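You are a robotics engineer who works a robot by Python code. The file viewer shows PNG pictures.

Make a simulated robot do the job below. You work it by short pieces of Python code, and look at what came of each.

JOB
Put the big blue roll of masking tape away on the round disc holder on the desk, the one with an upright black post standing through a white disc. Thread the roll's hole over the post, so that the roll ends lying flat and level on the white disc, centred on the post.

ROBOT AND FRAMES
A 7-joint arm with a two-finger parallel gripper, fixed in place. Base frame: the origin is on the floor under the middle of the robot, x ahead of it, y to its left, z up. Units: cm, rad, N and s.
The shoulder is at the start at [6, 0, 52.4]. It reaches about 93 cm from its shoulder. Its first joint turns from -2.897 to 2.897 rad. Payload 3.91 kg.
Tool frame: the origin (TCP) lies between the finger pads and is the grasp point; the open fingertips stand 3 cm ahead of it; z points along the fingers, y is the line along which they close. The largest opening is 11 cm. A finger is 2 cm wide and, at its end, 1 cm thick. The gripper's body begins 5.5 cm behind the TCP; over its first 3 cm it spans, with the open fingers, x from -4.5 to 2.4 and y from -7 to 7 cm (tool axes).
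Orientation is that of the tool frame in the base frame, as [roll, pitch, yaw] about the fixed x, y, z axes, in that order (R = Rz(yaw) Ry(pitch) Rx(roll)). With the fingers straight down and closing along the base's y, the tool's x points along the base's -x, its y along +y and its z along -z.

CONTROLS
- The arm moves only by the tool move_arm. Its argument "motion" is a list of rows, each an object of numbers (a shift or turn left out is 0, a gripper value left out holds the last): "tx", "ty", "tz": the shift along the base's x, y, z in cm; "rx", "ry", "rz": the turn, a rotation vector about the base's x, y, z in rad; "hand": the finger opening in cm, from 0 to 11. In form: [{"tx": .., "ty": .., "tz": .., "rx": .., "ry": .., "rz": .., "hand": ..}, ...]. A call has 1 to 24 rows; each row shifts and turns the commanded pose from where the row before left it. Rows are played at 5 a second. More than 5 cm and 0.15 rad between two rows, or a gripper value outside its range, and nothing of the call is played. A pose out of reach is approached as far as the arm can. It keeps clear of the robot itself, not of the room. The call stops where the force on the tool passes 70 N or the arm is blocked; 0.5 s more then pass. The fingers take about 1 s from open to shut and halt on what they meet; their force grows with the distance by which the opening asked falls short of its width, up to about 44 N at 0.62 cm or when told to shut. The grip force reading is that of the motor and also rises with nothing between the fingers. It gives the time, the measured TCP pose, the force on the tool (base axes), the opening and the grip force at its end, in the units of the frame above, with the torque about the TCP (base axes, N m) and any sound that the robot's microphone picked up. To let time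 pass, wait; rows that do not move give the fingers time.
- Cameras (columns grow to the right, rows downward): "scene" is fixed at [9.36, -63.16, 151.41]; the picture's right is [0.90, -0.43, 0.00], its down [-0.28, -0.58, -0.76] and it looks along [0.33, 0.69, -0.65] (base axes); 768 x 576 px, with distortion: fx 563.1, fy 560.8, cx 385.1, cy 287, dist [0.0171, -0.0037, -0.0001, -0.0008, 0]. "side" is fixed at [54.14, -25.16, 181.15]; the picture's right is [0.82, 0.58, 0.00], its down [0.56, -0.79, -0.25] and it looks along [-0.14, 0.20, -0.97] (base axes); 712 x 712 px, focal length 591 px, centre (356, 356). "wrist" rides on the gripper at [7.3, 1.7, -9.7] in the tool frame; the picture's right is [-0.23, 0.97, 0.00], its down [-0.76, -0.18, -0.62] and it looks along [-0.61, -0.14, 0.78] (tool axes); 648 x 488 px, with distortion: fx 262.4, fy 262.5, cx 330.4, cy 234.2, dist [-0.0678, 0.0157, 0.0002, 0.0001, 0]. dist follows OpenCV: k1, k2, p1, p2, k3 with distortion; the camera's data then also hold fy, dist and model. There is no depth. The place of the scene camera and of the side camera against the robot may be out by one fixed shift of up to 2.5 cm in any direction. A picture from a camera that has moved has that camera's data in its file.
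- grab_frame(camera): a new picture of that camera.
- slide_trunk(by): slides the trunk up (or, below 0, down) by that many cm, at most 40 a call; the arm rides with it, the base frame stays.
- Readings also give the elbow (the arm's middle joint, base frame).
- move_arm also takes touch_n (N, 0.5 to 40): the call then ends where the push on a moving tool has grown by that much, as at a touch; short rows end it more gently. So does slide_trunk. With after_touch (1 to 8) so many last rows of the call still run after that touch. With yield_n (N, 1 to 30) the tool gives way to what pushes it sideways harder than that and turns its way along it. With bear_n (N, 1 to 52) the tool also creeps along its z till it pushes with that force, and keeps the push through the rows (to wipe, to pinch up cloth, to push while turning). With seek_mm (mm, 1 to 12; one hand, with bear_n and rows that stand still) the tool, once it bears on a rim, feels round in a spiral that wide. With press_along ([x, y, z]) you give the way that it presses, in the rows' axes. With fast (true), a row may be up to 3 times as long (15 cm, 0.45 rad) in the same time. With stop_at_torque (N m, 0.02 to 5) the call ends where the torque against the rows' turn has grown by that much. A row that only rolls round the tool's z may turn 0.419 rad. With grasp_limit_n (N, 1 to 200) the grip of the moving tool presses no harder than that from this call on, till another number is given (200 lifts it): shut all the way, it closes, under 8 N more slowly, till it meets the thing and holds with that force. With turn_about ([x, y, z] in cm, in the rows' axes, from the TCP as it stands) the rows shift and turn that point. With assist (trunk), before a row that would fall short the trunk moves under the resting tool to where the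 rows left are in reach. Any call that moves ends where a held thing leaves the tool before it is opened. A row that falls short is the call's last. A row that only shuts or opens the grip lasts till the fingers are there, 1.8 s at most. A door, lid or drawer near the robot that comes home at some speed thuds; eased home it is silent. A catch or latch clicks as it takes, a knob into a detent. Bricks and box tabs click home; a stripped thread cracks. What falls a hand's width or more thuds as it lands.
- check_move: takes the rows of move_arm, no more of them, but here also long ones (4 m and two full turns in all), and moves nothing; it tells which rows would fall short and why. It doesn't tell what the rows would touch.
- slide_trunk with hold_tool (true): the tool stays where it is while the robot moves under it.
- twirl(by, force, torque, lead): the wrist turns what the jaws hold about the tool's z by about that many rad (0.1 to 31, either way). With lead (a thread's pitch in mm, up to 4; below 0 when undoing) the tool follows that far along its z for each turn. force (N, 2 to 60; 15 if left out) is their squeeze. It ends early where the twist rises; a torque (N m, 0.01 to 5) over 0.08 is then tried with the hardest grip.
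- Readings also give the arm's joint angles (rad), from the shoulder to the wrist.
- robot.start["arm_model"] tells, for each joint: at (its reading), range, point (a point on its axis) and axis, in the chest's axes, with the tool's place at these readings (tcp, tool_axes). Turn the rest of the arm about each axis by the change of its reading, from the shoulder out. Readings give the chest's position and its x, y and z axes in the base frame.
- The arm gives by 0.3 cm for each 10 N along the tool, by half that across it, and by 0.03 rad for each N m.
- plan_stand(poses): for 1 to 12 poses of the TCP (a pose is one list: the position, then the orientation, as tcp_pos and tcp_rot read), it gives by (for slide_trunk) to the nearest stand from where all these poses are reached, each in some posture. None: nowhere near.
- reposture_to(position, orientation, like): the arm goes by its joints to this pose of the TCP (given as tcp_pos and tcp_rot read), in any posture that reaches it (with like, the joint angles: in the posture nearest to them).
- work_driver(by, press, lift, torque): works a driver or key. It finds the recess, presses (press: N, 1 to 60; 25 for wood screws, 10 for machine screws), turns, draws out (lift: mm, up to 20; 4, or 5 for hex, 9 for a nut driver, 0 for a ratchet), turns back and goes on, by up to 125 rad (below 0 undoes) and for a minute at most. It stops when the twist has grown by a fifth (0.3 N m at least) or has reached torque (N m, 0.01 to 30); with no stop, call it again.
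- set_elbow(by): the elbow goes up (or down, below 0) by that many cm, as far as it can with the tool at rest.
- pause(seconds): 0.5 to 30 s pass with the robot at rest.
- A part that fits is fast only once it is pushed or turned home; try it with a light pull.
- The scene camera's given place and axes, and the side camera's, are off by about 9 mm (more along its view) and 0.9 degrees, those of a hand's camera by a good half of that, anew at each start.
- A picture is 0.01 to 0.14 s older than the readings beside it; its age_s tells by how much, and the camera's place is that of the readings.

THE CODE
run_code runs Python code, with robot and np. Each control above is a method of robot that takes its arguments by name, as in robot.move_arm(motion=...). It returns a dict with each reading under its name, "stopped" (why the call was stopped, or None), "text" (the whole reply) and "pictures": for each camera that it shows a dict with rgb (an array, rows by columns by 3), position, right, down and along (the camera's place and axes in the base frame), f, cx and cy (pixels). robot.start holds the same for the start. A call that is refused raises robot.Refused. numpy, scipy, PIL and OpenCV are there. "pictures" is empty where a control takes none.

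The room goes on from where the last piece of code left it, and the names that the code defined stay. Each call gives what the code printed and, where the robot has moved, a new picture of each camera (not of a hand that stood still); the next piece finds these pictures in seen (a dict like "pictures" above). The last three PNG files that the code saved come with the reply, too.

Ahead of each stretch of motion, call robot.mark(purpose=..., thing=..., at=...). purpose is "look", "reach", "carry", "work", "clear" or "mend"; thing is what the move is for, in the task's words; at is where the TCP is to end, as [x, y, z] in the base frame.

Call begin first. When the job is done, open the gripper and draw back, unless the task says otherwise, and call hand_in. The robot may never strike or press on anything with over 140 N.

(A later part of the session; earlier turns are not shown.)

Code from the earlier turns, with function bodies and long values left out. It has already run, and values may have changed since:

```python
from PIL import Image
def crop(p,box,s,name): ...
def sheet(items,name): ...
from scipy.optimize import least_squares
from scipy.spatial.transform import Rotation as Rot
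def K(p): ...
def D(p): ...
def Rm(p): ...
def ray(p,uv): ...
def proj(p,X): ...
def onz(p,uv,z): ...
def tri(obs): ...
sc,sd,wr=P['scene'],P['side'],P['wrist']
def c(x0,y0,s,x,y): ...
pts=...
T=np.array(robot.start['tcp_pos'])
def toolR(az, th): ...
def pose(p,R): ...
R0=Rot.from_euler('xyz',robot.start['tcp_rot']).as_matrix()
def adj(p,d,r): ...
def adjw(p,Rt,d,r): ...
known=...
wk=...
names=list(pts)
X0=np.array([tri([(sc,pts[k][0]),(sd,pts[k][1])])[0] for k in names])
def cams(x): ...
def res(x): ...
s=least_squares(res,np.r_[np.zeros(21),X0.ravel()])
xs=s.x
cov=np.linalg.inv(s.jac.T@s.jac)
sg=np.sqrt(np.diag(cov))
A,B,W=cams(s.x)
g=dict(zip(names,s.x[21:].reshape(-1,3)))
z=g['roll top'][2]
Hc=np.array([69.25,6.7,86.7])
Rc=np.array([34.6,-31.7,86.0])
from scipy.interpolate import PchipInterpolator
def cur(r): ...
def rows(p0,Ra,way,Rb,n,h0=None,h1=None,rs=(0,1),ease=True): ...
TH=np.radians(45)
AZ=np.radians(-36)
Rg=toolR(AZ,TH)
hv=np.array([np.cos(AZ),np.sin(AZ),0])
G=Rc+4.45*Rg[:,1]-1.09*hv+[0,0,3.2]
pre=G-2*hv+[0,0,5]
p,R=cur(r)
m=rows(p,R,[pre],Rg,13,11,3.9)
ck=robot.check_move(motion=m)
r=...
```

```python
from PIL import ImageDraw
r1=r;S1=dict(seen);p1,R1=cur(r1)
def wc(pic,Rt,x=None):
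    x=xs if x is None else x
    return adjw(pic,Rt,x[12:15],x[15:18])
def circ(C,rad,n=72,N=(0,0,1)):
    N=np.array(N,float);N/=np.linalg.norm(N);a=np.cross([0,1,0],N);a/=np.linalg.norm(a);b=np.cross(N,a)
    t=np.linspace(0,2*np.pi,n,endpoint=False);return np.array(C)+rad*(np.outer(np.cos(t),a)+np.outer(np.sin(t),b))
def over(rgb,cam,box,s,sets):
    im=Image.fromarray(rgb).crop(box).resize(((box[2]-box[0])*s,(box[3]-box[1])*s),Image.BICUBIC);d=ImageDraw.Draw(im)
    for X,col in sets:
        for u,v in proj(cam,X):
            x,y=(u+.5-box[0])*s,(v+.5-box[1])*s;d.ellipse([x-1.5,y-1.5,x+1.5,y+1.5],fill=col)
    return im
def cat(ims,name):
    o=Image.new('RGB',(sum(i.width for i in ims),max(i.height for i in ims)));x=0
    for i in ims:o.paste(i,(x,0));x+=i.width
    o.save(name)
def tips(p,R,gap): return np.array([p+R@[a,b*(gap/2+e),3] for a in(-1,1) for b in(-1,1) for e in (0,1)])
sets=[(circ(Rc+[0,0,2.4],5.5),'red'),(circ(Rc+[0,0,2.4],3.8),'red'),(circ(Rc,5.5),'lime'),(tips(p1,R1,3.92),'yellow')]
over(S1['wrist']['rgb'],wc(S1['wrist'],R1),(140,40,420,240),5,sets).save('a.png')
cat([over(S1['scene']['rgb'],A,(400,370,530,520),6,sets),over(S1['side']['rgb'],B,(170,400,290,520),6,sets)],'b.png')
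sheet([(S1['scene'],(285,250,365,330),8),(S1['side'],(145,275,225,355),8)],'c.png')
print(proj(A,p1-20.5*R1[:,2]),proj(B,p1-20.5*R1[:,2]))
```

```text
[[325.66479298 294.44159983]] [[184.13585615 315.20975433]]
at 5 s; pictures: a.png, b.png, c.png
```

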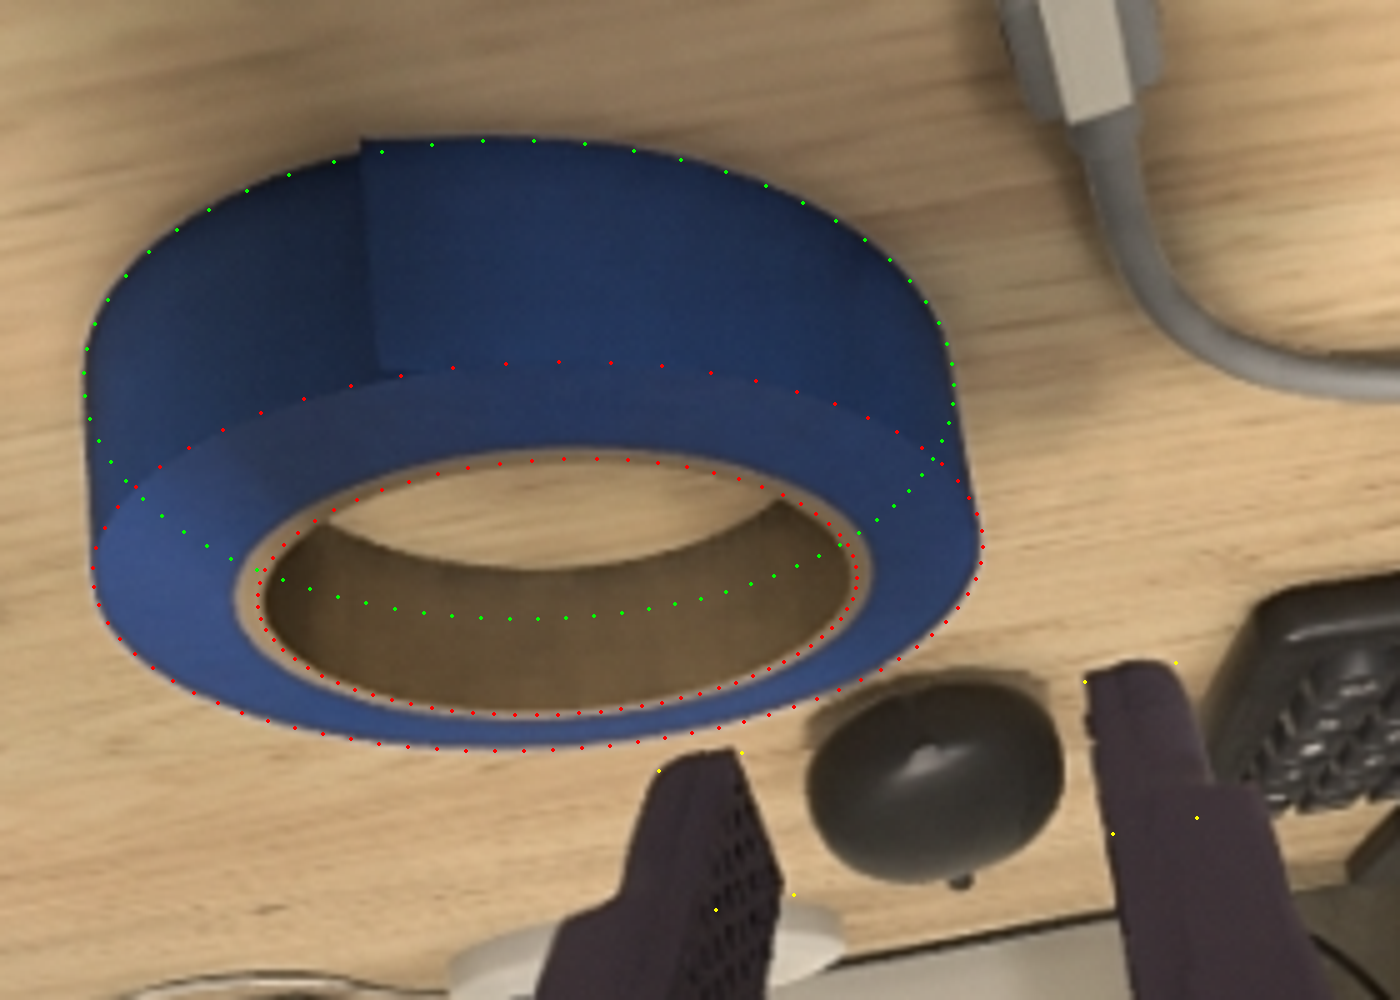

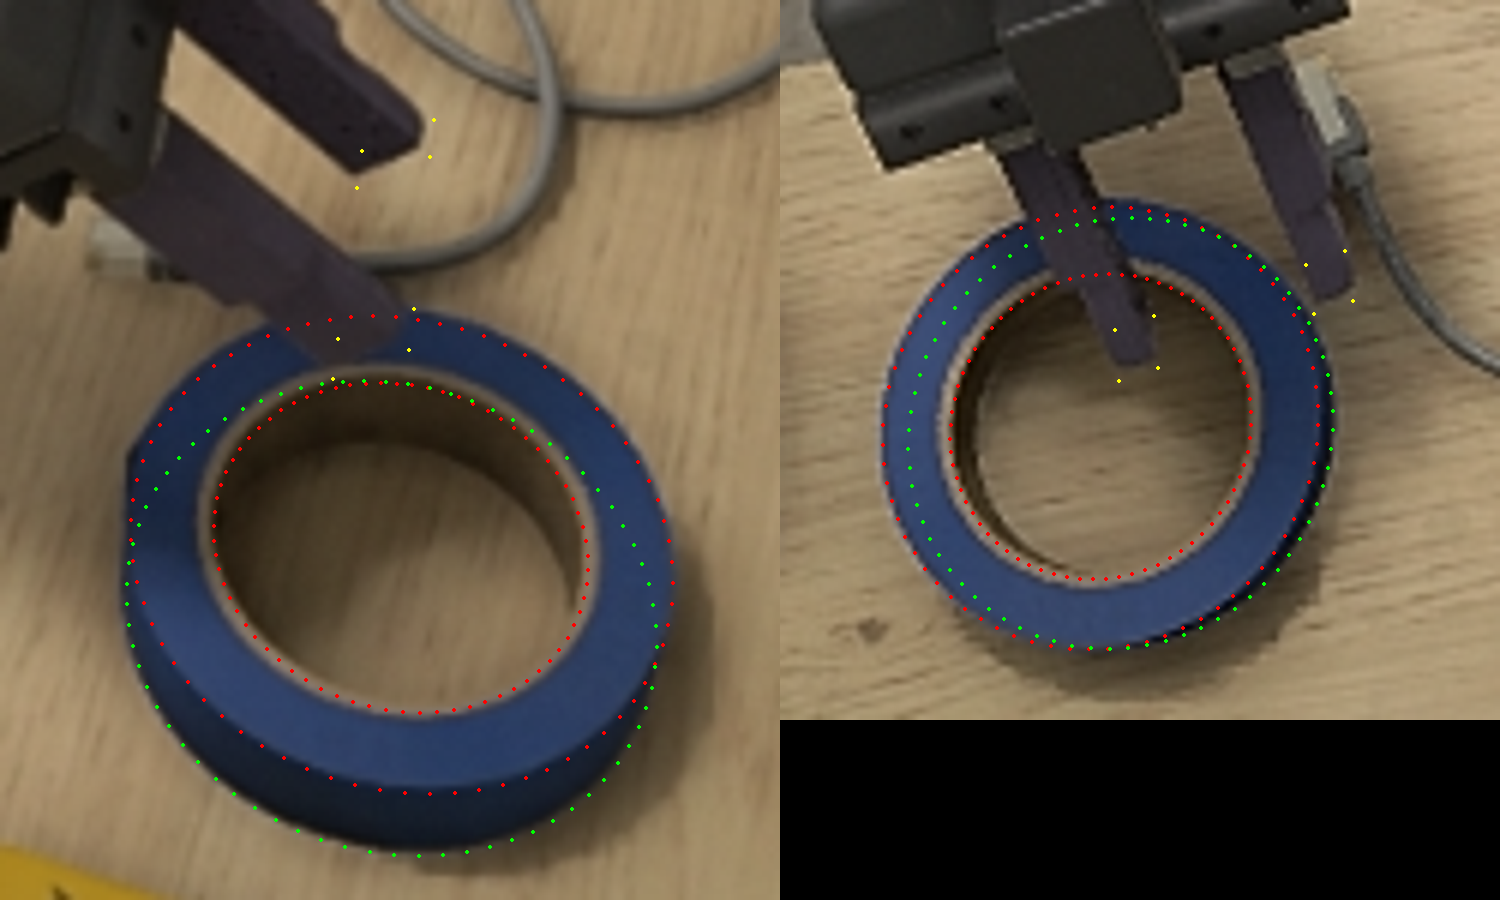

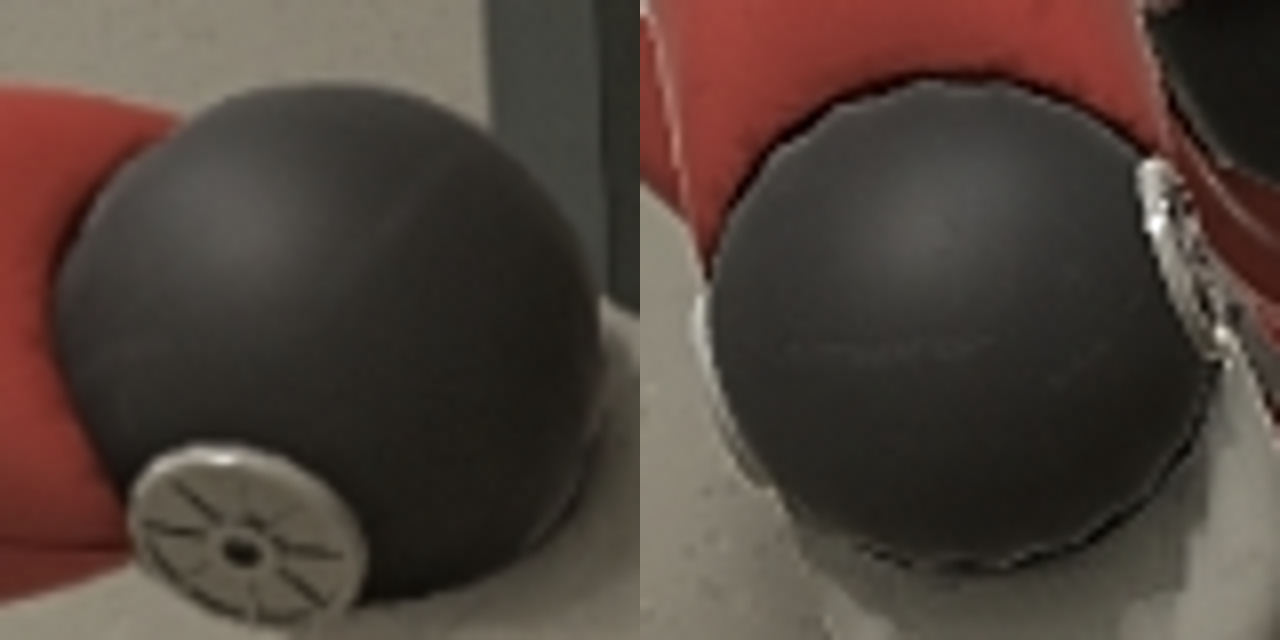

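```python
G=Rc+4.45*Rg[:,1]-1.05*hv+[0,0,3.12]
AZ2=np.radians(12);Rp=toolR(AZ2,TH);h2=np.array([np.cos(AZ2),np.sin(AZ2),0])
Pl=Hc+4.45*Rp[:,1]-1.05*h2+[0,0,3.12]
ck=robot.check_move(motion=rows(p1,R1,[Pl+[0,0,5.7]],Rp,16)+[{'tz':-2.85}]*2);print(ck['text'])
if 'every row' in ck['text']:
    robot.mark(purpose='reach',thing='big blue roll of masking tape',at=[float(v) for v in G])
    r=robot.move_arm(motion=rows(p1,R1,[G-.7*hv+[0,0,2.4],G],Rg,7),touch_n=8);print(r['text'])
    if not r['stopped']:
        r=robot.move_arm(motion=[{'hand':0.}],grasp_limit_n=40);print(r['text'])
```

```text
every row is in reach
t: 7.5
tcp_pos: [36.59, -27.52, 89.09]
tcp_rot: [3.141, 0.783, 2.514]
ft_force: [-0.8, 0.5, 1.3]
wrist_torque: [0.01, 0.01, -0.02]
finger_gap: 3.92
grasp_force: 0.2
joint angles: [0.412, -0.323, -0.265, 1.874, -0.049, 0.799, -0.049]
elbow: [-2.06, 2.36, 99.48]
joints allow a turn about the tool's z of: [4.014, -3.84]
trunk travel left (down, up): [-18.4, 0.6]
chest position: [0.04, 0.03, 62.92]
chest axes: [[1.0, 0.0, 0.0], [0.0, 1.0, -0.0004], [0.0, 0.0004, 1.0]]
t: 8.0
tcp_pos: [36.44, -27.5, 89.18]
tcp_rot: [3.14, 0.79, 2.51]
ft_force: [0.5, -0.9, 0.6]
mean force: [0.09, -0.22, 0.26]
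wrist_torque: [0.04, -0.04, -0.02]
finger_gap: 2.04
grasp_force: 43.5
joint angles: [0.412, -0.328, -0.264, 1.88, -0.049, 0.791, -0.047]
elbow: [-2.24, 2.46, 99.79]
joints allow a turn about the tool's z of: [4.014, -3.84]
trunk travel left (down, up): [-18.4, 0.6]
chest position: [0.03, 0.04, 62.92]
chest axes: [[1.0, 0.0, 0.0001], [0.0, 1.0, -0.0004], [-0.0001, 0.0004, 1.0]]
at 8 s; pictures: scene, wrist, side
```

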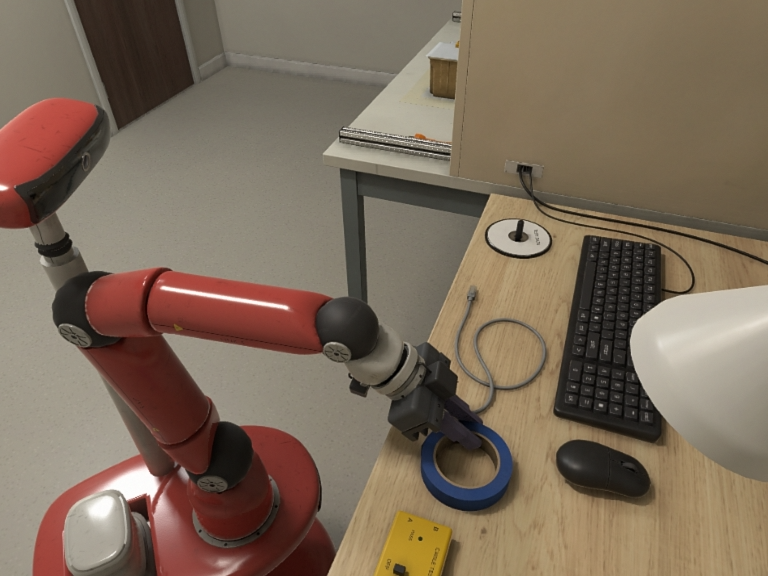

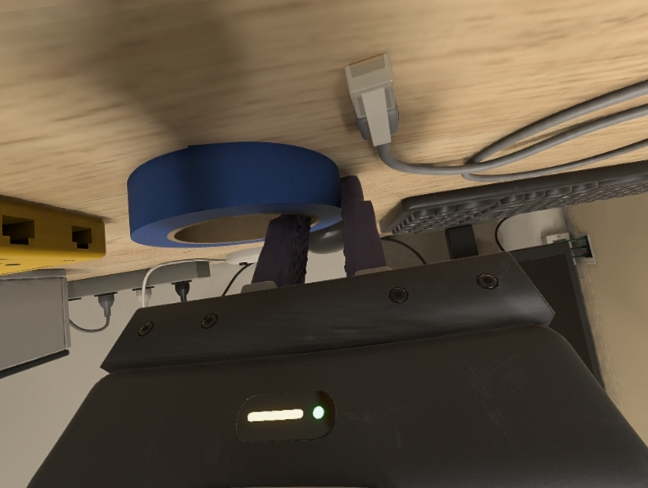

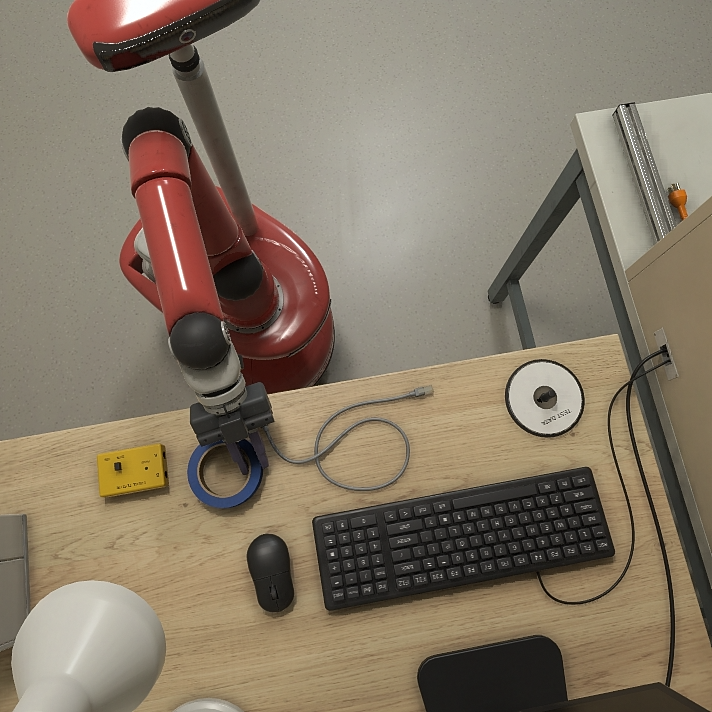

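```python
r2=r;S2=dict(seen);p2,R2=cur(r2)
robot.mark(purpose='carry',thing='big blue roll of masking tape',at=[float(v) for v in Pl])
r=robot.move_arm(motion=rows(G,Rg,[G+[0,0,3],G+[1.2,1.4,6.2]],Rg,5));print(r['text'])
r3=r;p3,R3=cur(r3);S3={k:robot.grab_frame(camera=k)['pictures'][k] for k in ('scene','side','wrist')}
def rollsets(C,N=(0,0,1)):
    N=np.array(N,float)
    return [(circ(C+2.4*N,5.5,N=N),'red'),(circ(C+2.4*N,3.8,N=N),'red'),(circ(C,5.5,N=N),'lime')]
ct=R2.T@(Rc-p2);nt=R2.T@[0,0,1]
over(S2['wrist']['rgb'],wc(S2['wrist'],R2),(110,120,400,280),5,rollsets(Rc)).save('a.png')
over(S3['wrist']['rgb'],wc(S3['wrist'],R3),(110,120,400,280),5,rollsets(p3+R3@ct,R3@nt)).save('b.png')
```

```text
t: 9.4
tcp_pos: [37.74, -26.1, 95.35]
tcp_rot: [3.138, 0.789, 2.511]
ft_force: [-0.4, -0.1, -1.1]
wrist_torque: [0.03, -0.02, 0.0]
finger_gap: 2.04
grasp_force: 43.8
joint angles: [0.408, -0.295, -0.215, 1.677, -0.066, 0.962, 0.007]
elbow: [-1.06, 2.11, 100.05]
joints allow a turn about the tool's z of: [3.316, -3.665]
trunk travel left (down, up): [-18.4, 0.6]
chest position: [0.05, 0.04, 62.92]
chest axes: [[1.0, 0.0, -0.0002], [0.0, 1.0, -0.0004], [0.0002, 0.0004, 1.0]]
at 9 s; pictures: scene, wrist, side, a.png, b.png
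```

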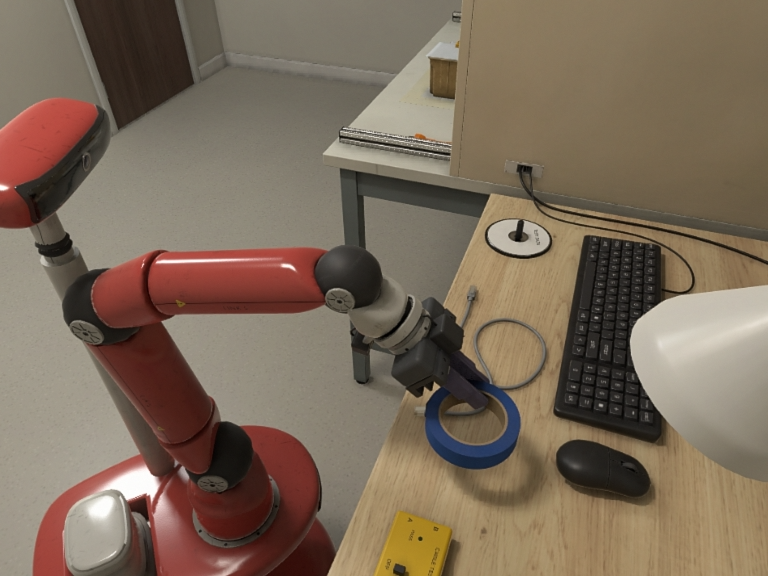

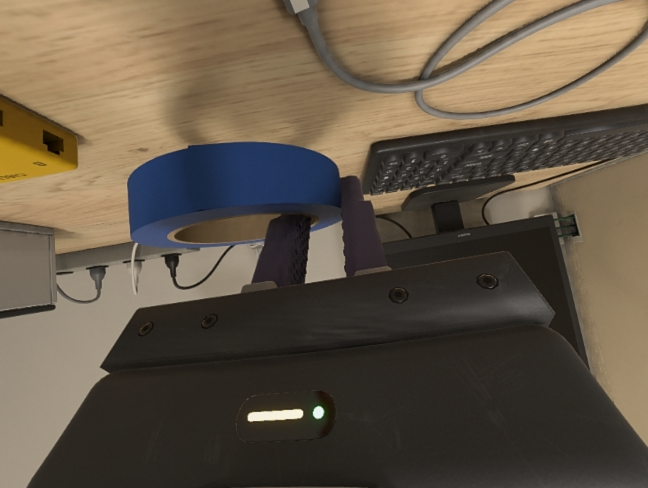

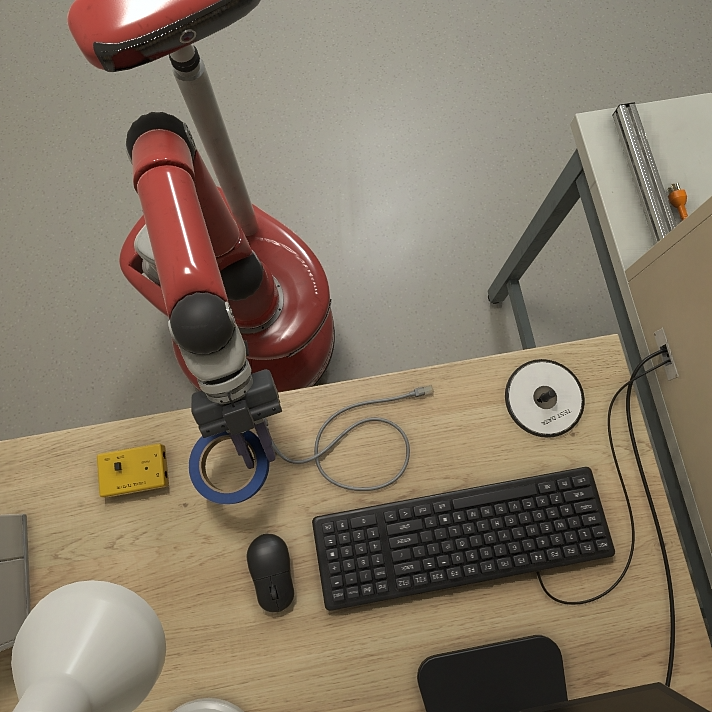

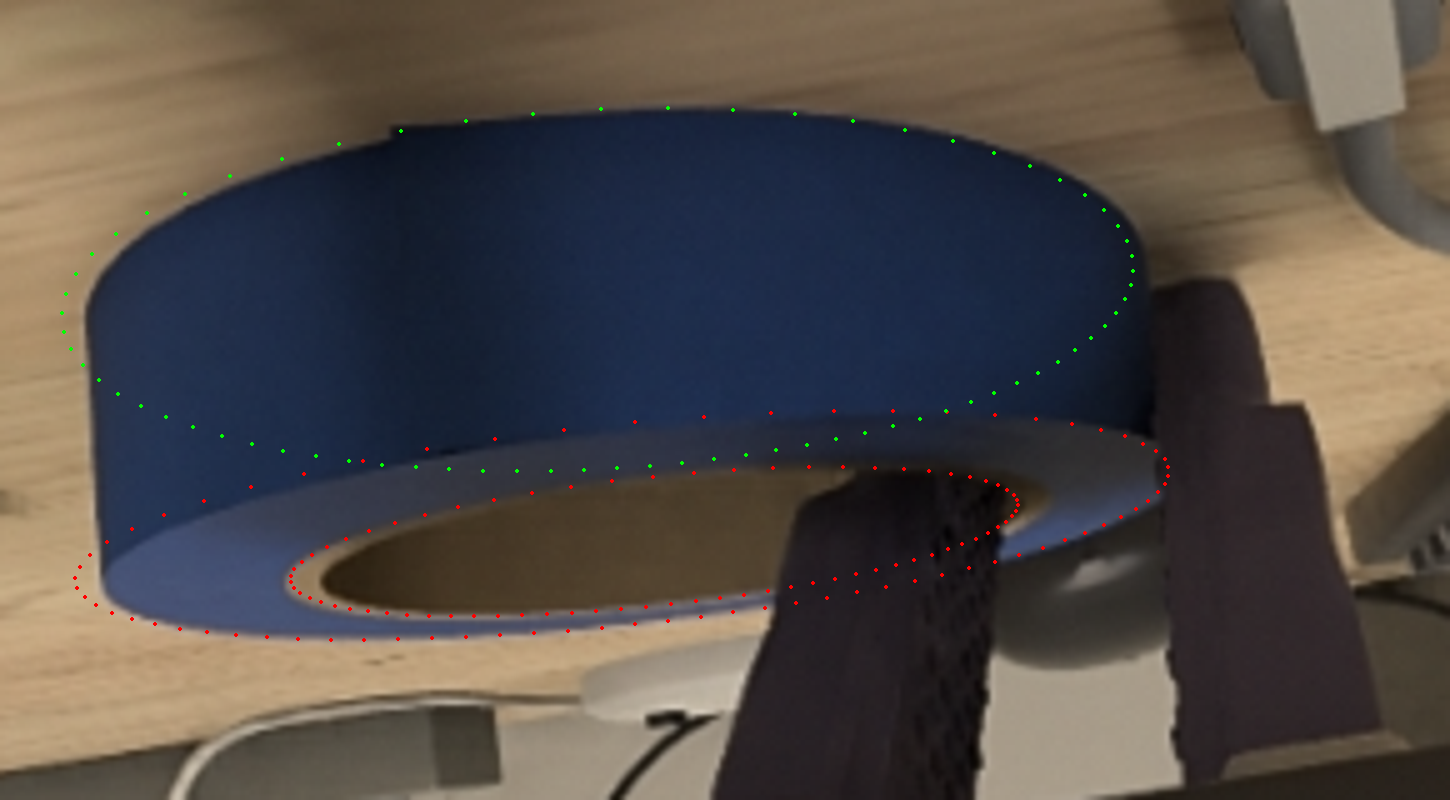

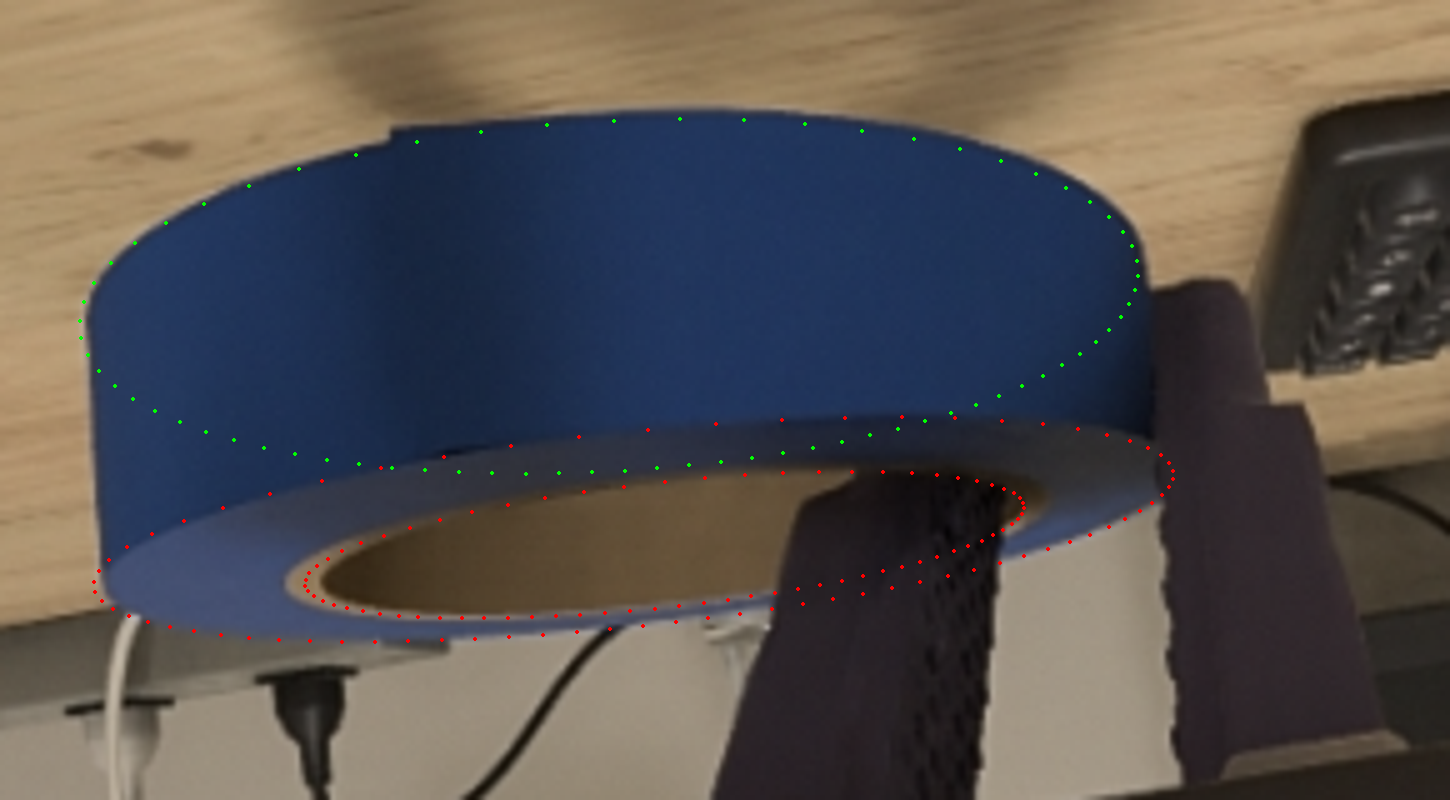

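```python
cmd=G+[1.2,1.4,6.2]
ct=ct+[0,.07,0]
Pl=Hc-Rp@ct;hov=Pl+[0,0,5.4];print(ct,Pl)
m=rows(cmd,Rg,[hov],Rp,18)
ck=robot.check_move(motion=m);print(ck['text'])
if 'every row' in ck['text']:
    robot.mark(purpose='carry',thing='big blue roll of masking tape',at=[float(v) for v in Pl])
    r=robot.move_arm(motion=m);print(r['text']);cmd=hov.copy()
    r4=r;p4,R4=cur(r4)
```

```text
[ 1.55876089 -4.41084772  2.93773182] [67.37916133 10.81172964 89.87950048]
every row is in reach
t: 14.2
tcp_pos: [67.51, 10.69, 95.54]
tcp_rot: [3.14, 0.783, -2.926]
ft_force: [0.3, 0.7, -1.3]
wrist_torque: [0.06, 0.01, -0.01]
finger_gap: 2.03
grasp_force: 43.6
joint angles: [-0.009, 0.328, 0.232, 0.976, -0.07, 1.061, -0.007]
elbow: [21.95, 0.78, 97.23]
joints allow a turn about the tool's z of: [3.142, -3.142]
trunk travel left (down, up): [-18.4, 0.6]
chest position: [0.07, 0.12, 62.87]
chest axes: [[1.0, 0.0, -0.0023], [0.0, 1.0, -0.0014], [0.0023, 0.0014, 1.0]]
at 14 s; pictures: scene, wrist, side
```

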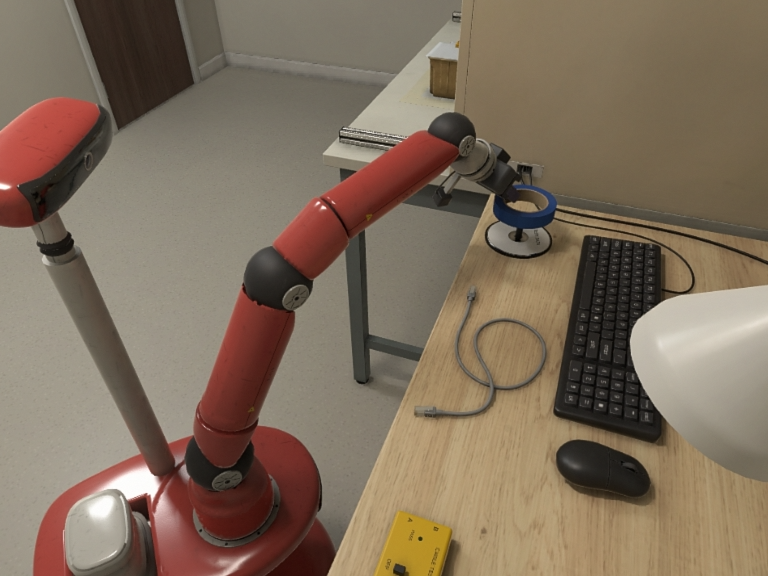

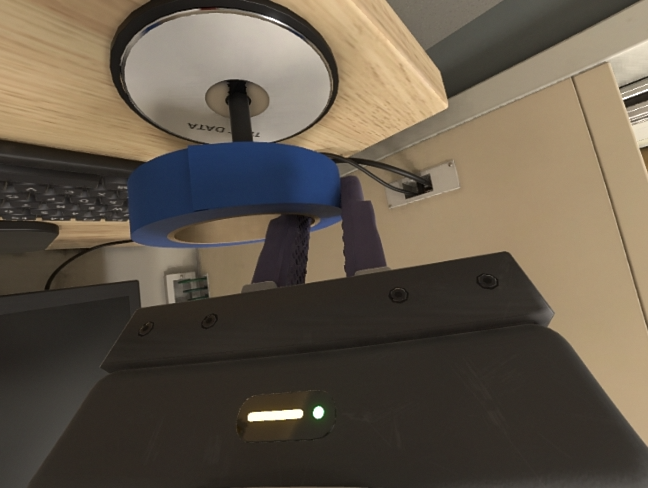

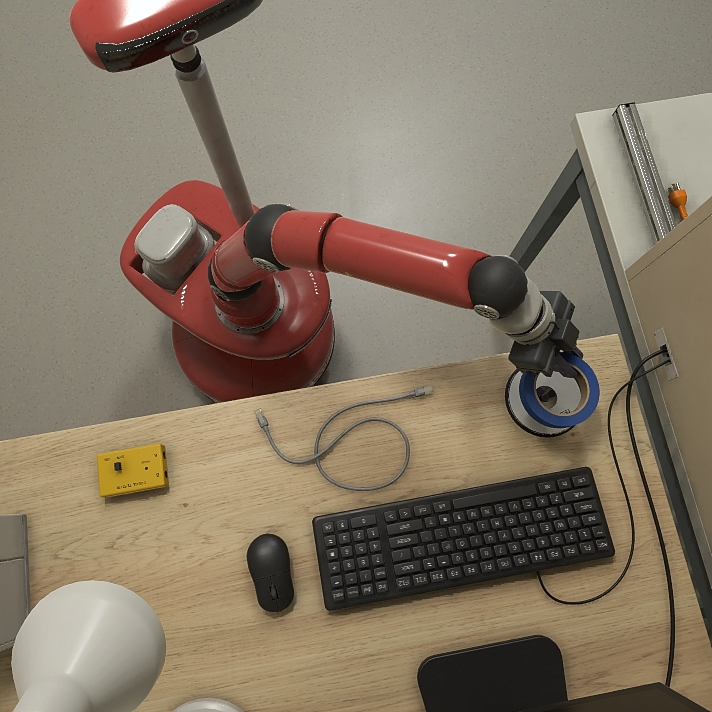

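```python
S4=dict(seen);C4=p4+R4@ct;N4=R4@nt;print(C4,N4)
hs=[(circ(Hc,6.0),'cyan'),(circ(Hc,1.85,24),'cyan'),(circ(Hc+[0,0,3.7],.6,12),'yellow')]
sets=rollsets(C4,N4)+hs
over(S4['wrist']['rgb'],wc(S4['wrist'],R4),(95,0,395,260),5,sets).save('a.png')
cat([over(S4['scene']['rgb'],A,(475,170,570,270),8,sets),over(S4['side']['rgb'],B,(500,340,610,445),8,sets)],'b.png')
```

```text
[69.40248805  6.59386336 92.35319361] [0.00683789 0.00149747 0.9999755 ]
at 14 s; pictures: a.png, b.png
```

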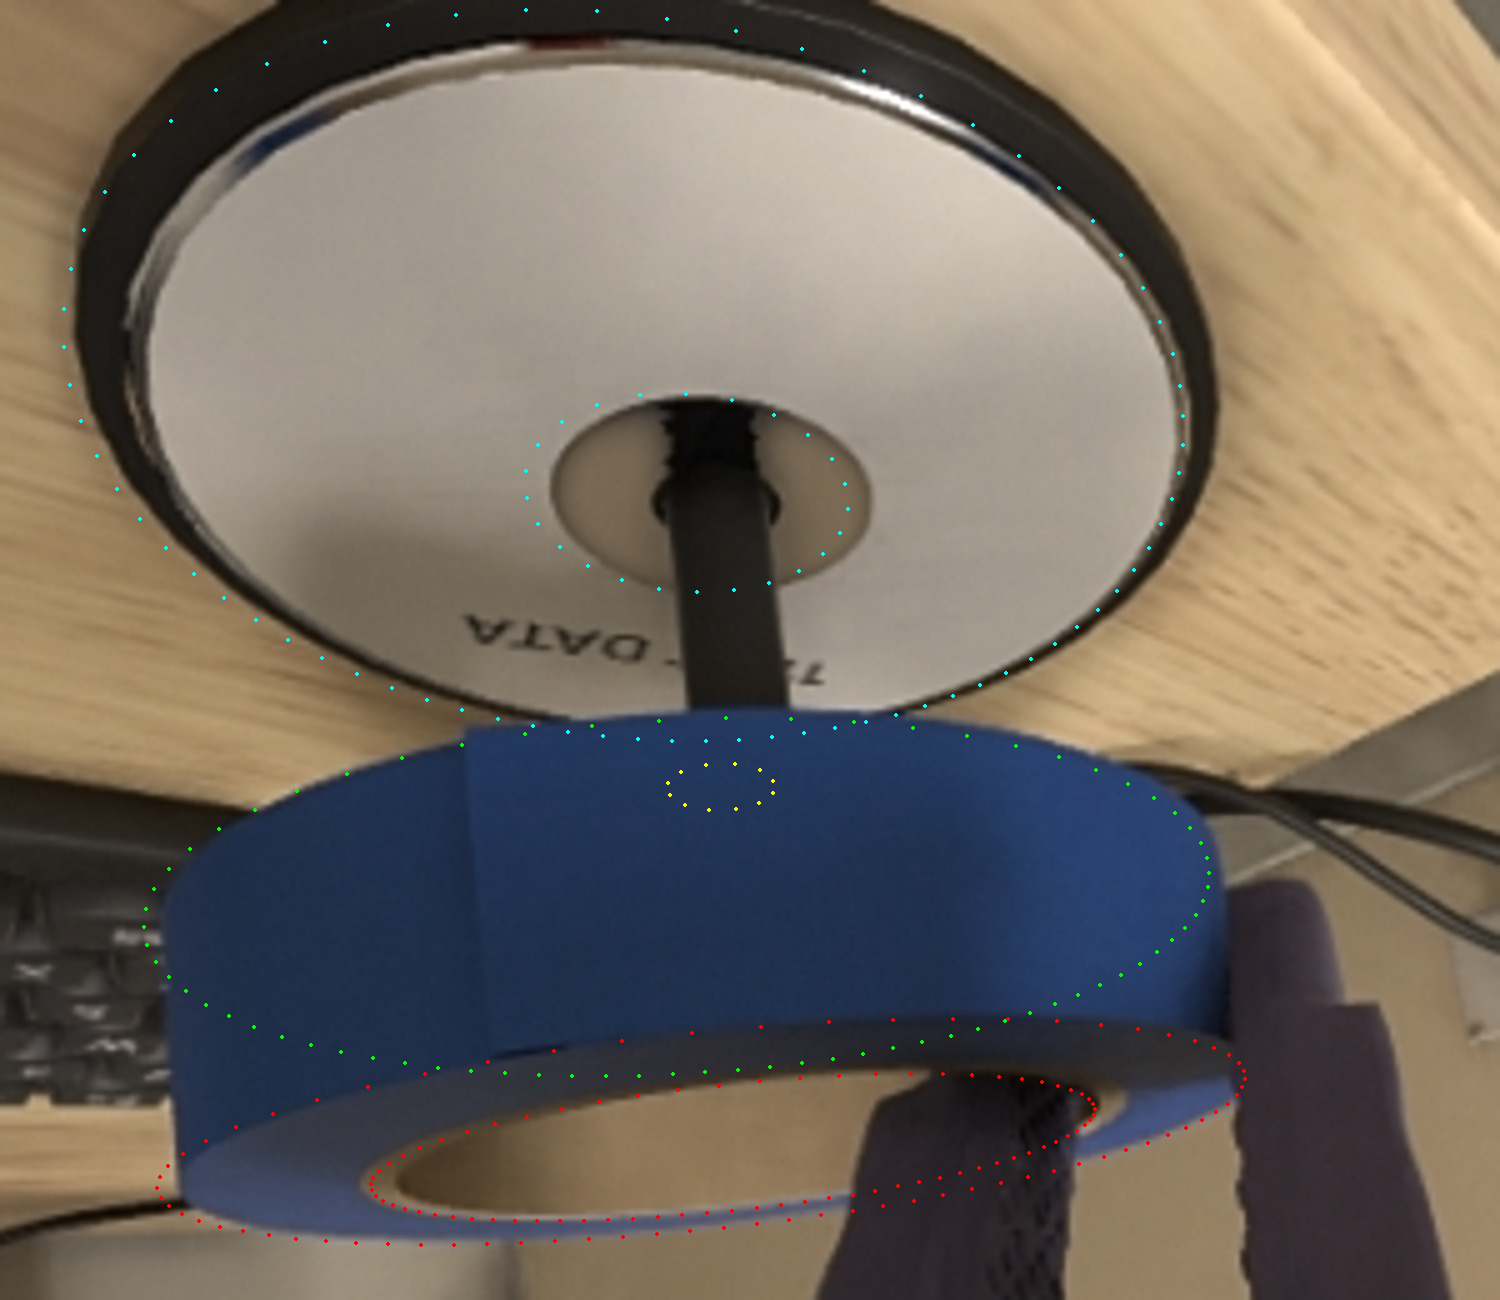

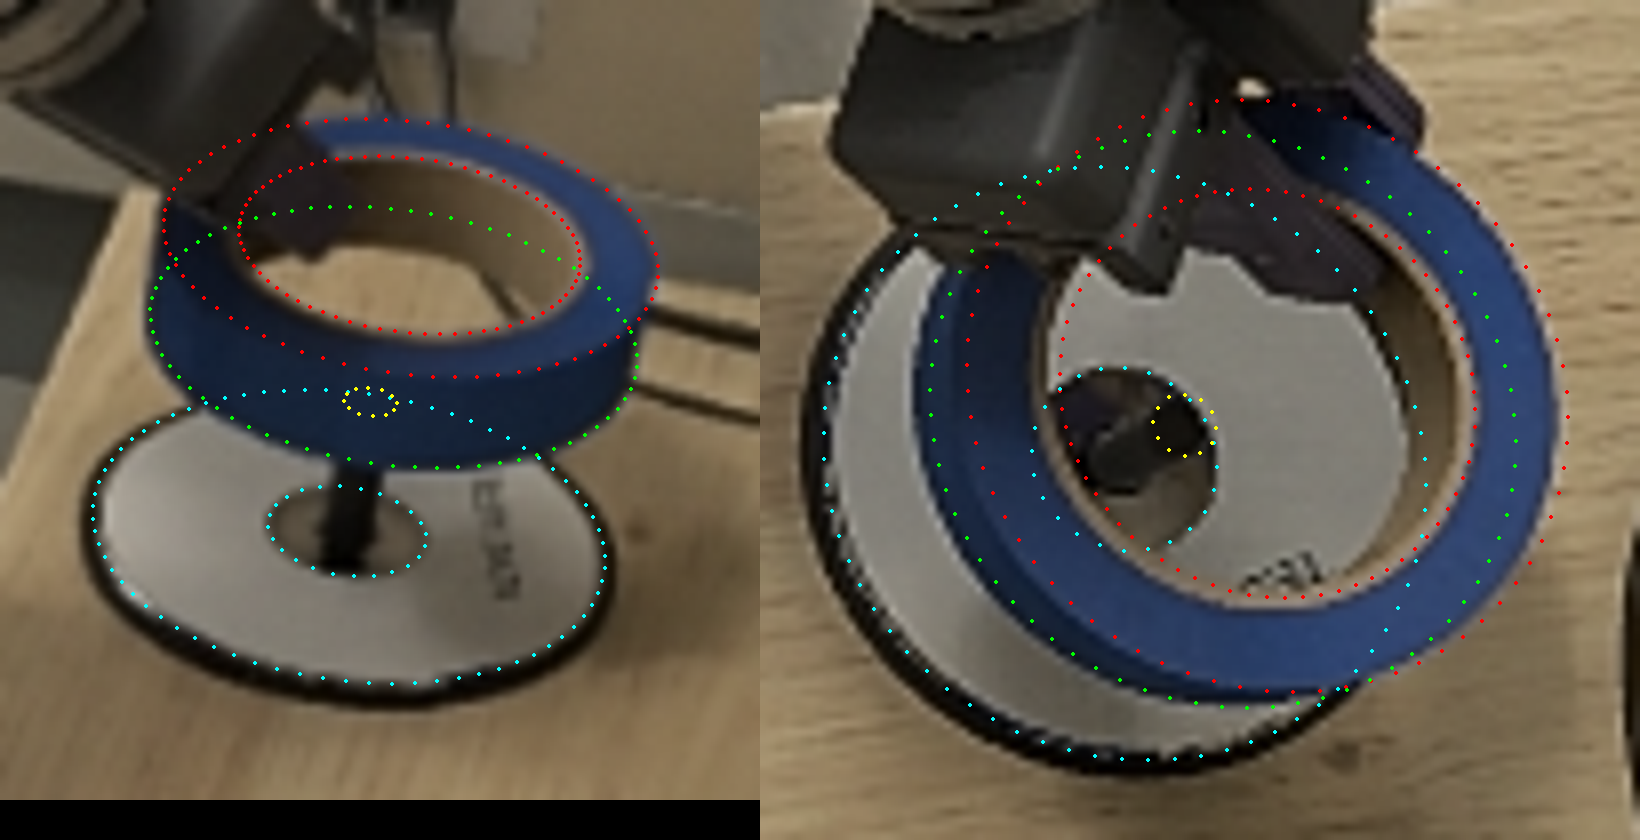

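```python
from scipy.ndimage import map_coordinates,gaussian_filter
def cdist(cam,uv,C,rad,N=(0,0,1)):
    Q=proj(cam,circ(C,rad,720,N));uv=np.array(uv)
    i=np.argmin(((uv[:,None]-Q[None])**2).sum(2),1)
    t=Q[(i+1)%720]-Q[i-1];t/=np.linalg.norm(t,axis=1)[:,None];n=np.c_[t[:,1],-t[:,0]]
    return ((uv-Q[i])*n).sum(1),n
def snap(rgb,uv,n,w=1.5):
    im=gaussian_filter(rgb.astype(float),(.5,.5,0));o=[];s_=np.arange(-w,w+.01,.1)
    for p_,n_ in zip(uv,n):
        f=lambda d:np.array([map_coordinates(im[...,k],[p_[1]+(s_+d)*n_[1],p_[0]+(s_+d)*n_[0]],order=1) for k in range(3)])
        gr=np.linalg.norm(f(.5)-f(-.5),axis=0);o.append(p_+n_*s_[np.argmax(gr)])
    return np.array(o)
W4=wc(S4['wrist'],R4)
def pk(b,s,L,dx=0): return np.array([c(b[0],b[1],s,x-dx,y) for x,y in L])
def mk(rgb,cam,uv,C,rad): return snap(rgb,uv,cdist(cam,uv,C,rad)[1])
wi=S4['wrist']['rgb'];b=(95,0)
lab=mk(wi,W4,pk(b,5,[(148,360),(160,290),(200,215),(260,160),(330,120),(450,80),(600,63),(750,78),(900,125),(1030,195),(1120,280),(1170,380),(1175,440),(220,535),(170,450)]),Hc,5.8)
hub=mk(wi,W4,pk(b,5,[(551,487),(570,440),(630,405),(705,395),(790,413),(850,452),(872,500),(850,553),(800,582),(650,585),(580,548)]),Hc,1.83)
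up=np.array([0,0,2.4])
rb=mk(wi,W4,pk(b,5,[(170,890),(200,848),(255,812),(347,772),(420,748),(900,717),(1015,738),(1100,762),(1215,835)]),C4,5.5)
rt=mk(wi,W4,pk(b,5,[(186,1186),(210,1208),(280,1228),(400,1239),(550,1238),(700,1226),(810,1211),(1100,1153),(1200,1120),(300,1110),(430,1072),(700,1034),(900,1020),(1100,1020)]),C4+up,5.5)
ri=mk(wi,W4,pk(b,5,[(395,1183),(450,1208),(560,1216),(700,1210),(830,1196)]),C4+up,3.8)
for rl in (5.75,5.8,5.85):
    s=least_squares(lambda x:np.r_[cdist(W4,lab,x[:3],rl)[0],cdist(W4,hub,x[:3],x[3])[0]],np.r_[Hc,1.83],loss='soft_l1',f_scale=.5,diff_step=1e-5);print('wrist disc',rl,s.x.round(2),s.fun.std().round(2))
for ro in (5.5,5.55):
    s=least_squares(lambda x:np.r_[cdist(W4,rb,x[:3],ro,(x[3],x[4],1))[0],cdist(W4,rt,x[:3]+2.4*np.array([x[3],x[4],1]),ro,(x[3],x[4],1))[0]],np.r_[C4,0.001,0.001],loss='soft_l1',f_scale=.5);print('wrist roll',ro,s.x.round(3),s.fun.std().round(2))
# fixed cameras
si,di=S4['scene']['rgb'],S4['side']['rgb']
def vis(cam,C,rad,a0,a1,n=16):
    t=np.radians(np.linspace(a0,a1,n));return proj(cam,C+rad*np.c_[np.cos(t),np.sin(t),0*t])
Cg=C4+[-.18,-.1,0]
E=[(A,mk(si,A,vis(A,Cg+up,5.5,-20,70),Cg+up,5.5),1),(A,mk(si,A,vis(A,Cg,5.5,160,300),Cg,5.5),0),
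   (B,mk(di,B,vis(B,Cg+up,5.5,-15,85),Cg+up,5.5),1),(B,mk(di,B,vis(B,Cg,5.5,215,320),Cg,5.5),0)]
s=least_squares(lambda x:np.concatenate([cdist(cm,uv,x[:3]+k*up,x[3])[0] for cm,uv,k in E]),np.r_[Cg,5.5],loss='soft_l1',f_scale=.3);print('fixed roll',s.x.round(2),s.fun.std().round(2))
E2=[(A,mk(sc['rgb'],A,vis(A,Hc,1.83,85,380,24),Hc,1.83)),(B,mk(sd['rgb'],B,vis(B,Hc,1.83,90,390,24),Hc,1.83))]
s=least_squares(lambda x:np.concatenate([cdist(cm,uv,x[:3],x[3])[0] for cm,uv in E2]),np.r_[Hc,1.83],loss='soft_l1',f_scale=.3);print('fixed disc',s.x.round(2),s.fun.std().round(2));Hfix=s.x[:3]
```

```text
wrist disc 5.75 [69.66  6.91 86.48  1.91] 0.3
wrist disc 5.8 [69.79  6.88 86.38  1.92] 0.3
wrist disc 5.85 [69.92  6.85 86.29  1.94] 0.3
wrist roll 5.5 [6.9293e+01 6.8060e+00 9.2330e+01 1.5000e-02 4.0000e-03] 0.54
wrist roll 5.55 [6.9372e+01 6.7980e+00 9.2314e+01 1.6000e-02 4.0000e-03] 0.65
fixed roll [69.15  6.46 92.47  5.55] 0.27
fixed disc [69.23  6.65 86.74  1.9 ] 0.2
at 14 s; pictures: none, as the robot has not moved
```

```python
tgt=cmd+[.18,.12,-4.6]
robot.mark(purpose='carry',thing='big blue roll of masking tape',at=[float(tgt[0]),float(tgt[1]),89.8])
r=robot.move_arm(motion=rows(cmd,Rp,[tgt],Rp,6),touch_n=6);print(r['text']);cmd=tgt
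r5=r;p5,R5=cur(r5);S5={k:robot.grab_frame(camera=k)['pictures'][k] for k in ('scene','side','wrist')}
def fitroll(S,Cg):
    si,di=S['scene']['rgb'],S['side']['rgb']
    for it in range(2):
        E=[(A,mk(si,A,vis(A,Cg+up,5.55,-20,70),Cg+up,5.55),1,0),(A,mk(si,A,vis(A,Cg+up,4.08,-60,70),Cg+up,4.08),1,1),
           (B,mk(di,B,vis(B,Cg+up,5.55,-15,85),Cg+up,5.55),1,0),(B,mk(di,B,vis(B,Cg,5.55,215,320),Cg,5.55),0,0),(B,mk(di,B,vis(B,Cg+up,4.08,-130,70),Cg+up,4.08),1,1)]
        s=least_squares(lambda x:np.concatenate([cdist(cm,uv,x[:3]+k*up,x[3+j])[0] for cm,uv,k,j in E]),np.r_[Cg,5.55,4.08],loss='soft_l1',f_scale=.3);Cg=s.x[:3]
    return s.x.round(2),s.fun.std().round(2)
Cg=np.array([69.15,6.46,92.47])+p5-p4;print(Cg,fitroll(S5,Cg),Hfix)
sets=rollsets(np.r_[Hfix[:2],Cg[2]])+[(circ(Hfix+[0,0,3.7],.6,12),'yellow')]
cat([over(S5['scene']['rgb'],A,(475,185,570,275),8,sets),over(S5['side']['rgb'],B,(495,345,600,445),8,sets)],'b.png')
```

```text
t: 16.4
tcp_pos: [67.86, 10.95, 90.96]
tcp_rot: [3.141, 0.781, -2.929]
ft_force: [-0.1, 0.5, -1.1]
wrist_torque: [0.05, 0.0, 0.03]
finger_gap: 2.03
grasp_force: 43.8
joint angles: [0.003, 0.288, 0.23, 1.173, -0.059, 0.902, -0.007]
elbow: [20.03, 0.99, 97.78]
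joints allow a turn about the tool's z of: [3.142, -3.316]
trunk travel left (down, up): [-18.4, 0.6]
chest position: [0.07, 0.12, 62.87]
chest axes: [[1.0, 0.0, -0.0024], [0.0, 1.0, -0.0014], [0.0024, 0.0014, 1.0]]
[69.5   6.72 87.89] (array([69.4 ,  6.59, 87.96,  5.52,  4.01]), np.float64(0.64)) [69.22546678  6.64646114 86.74292897]
at 16 s; pictures: scene, wrist, side, b.png
```

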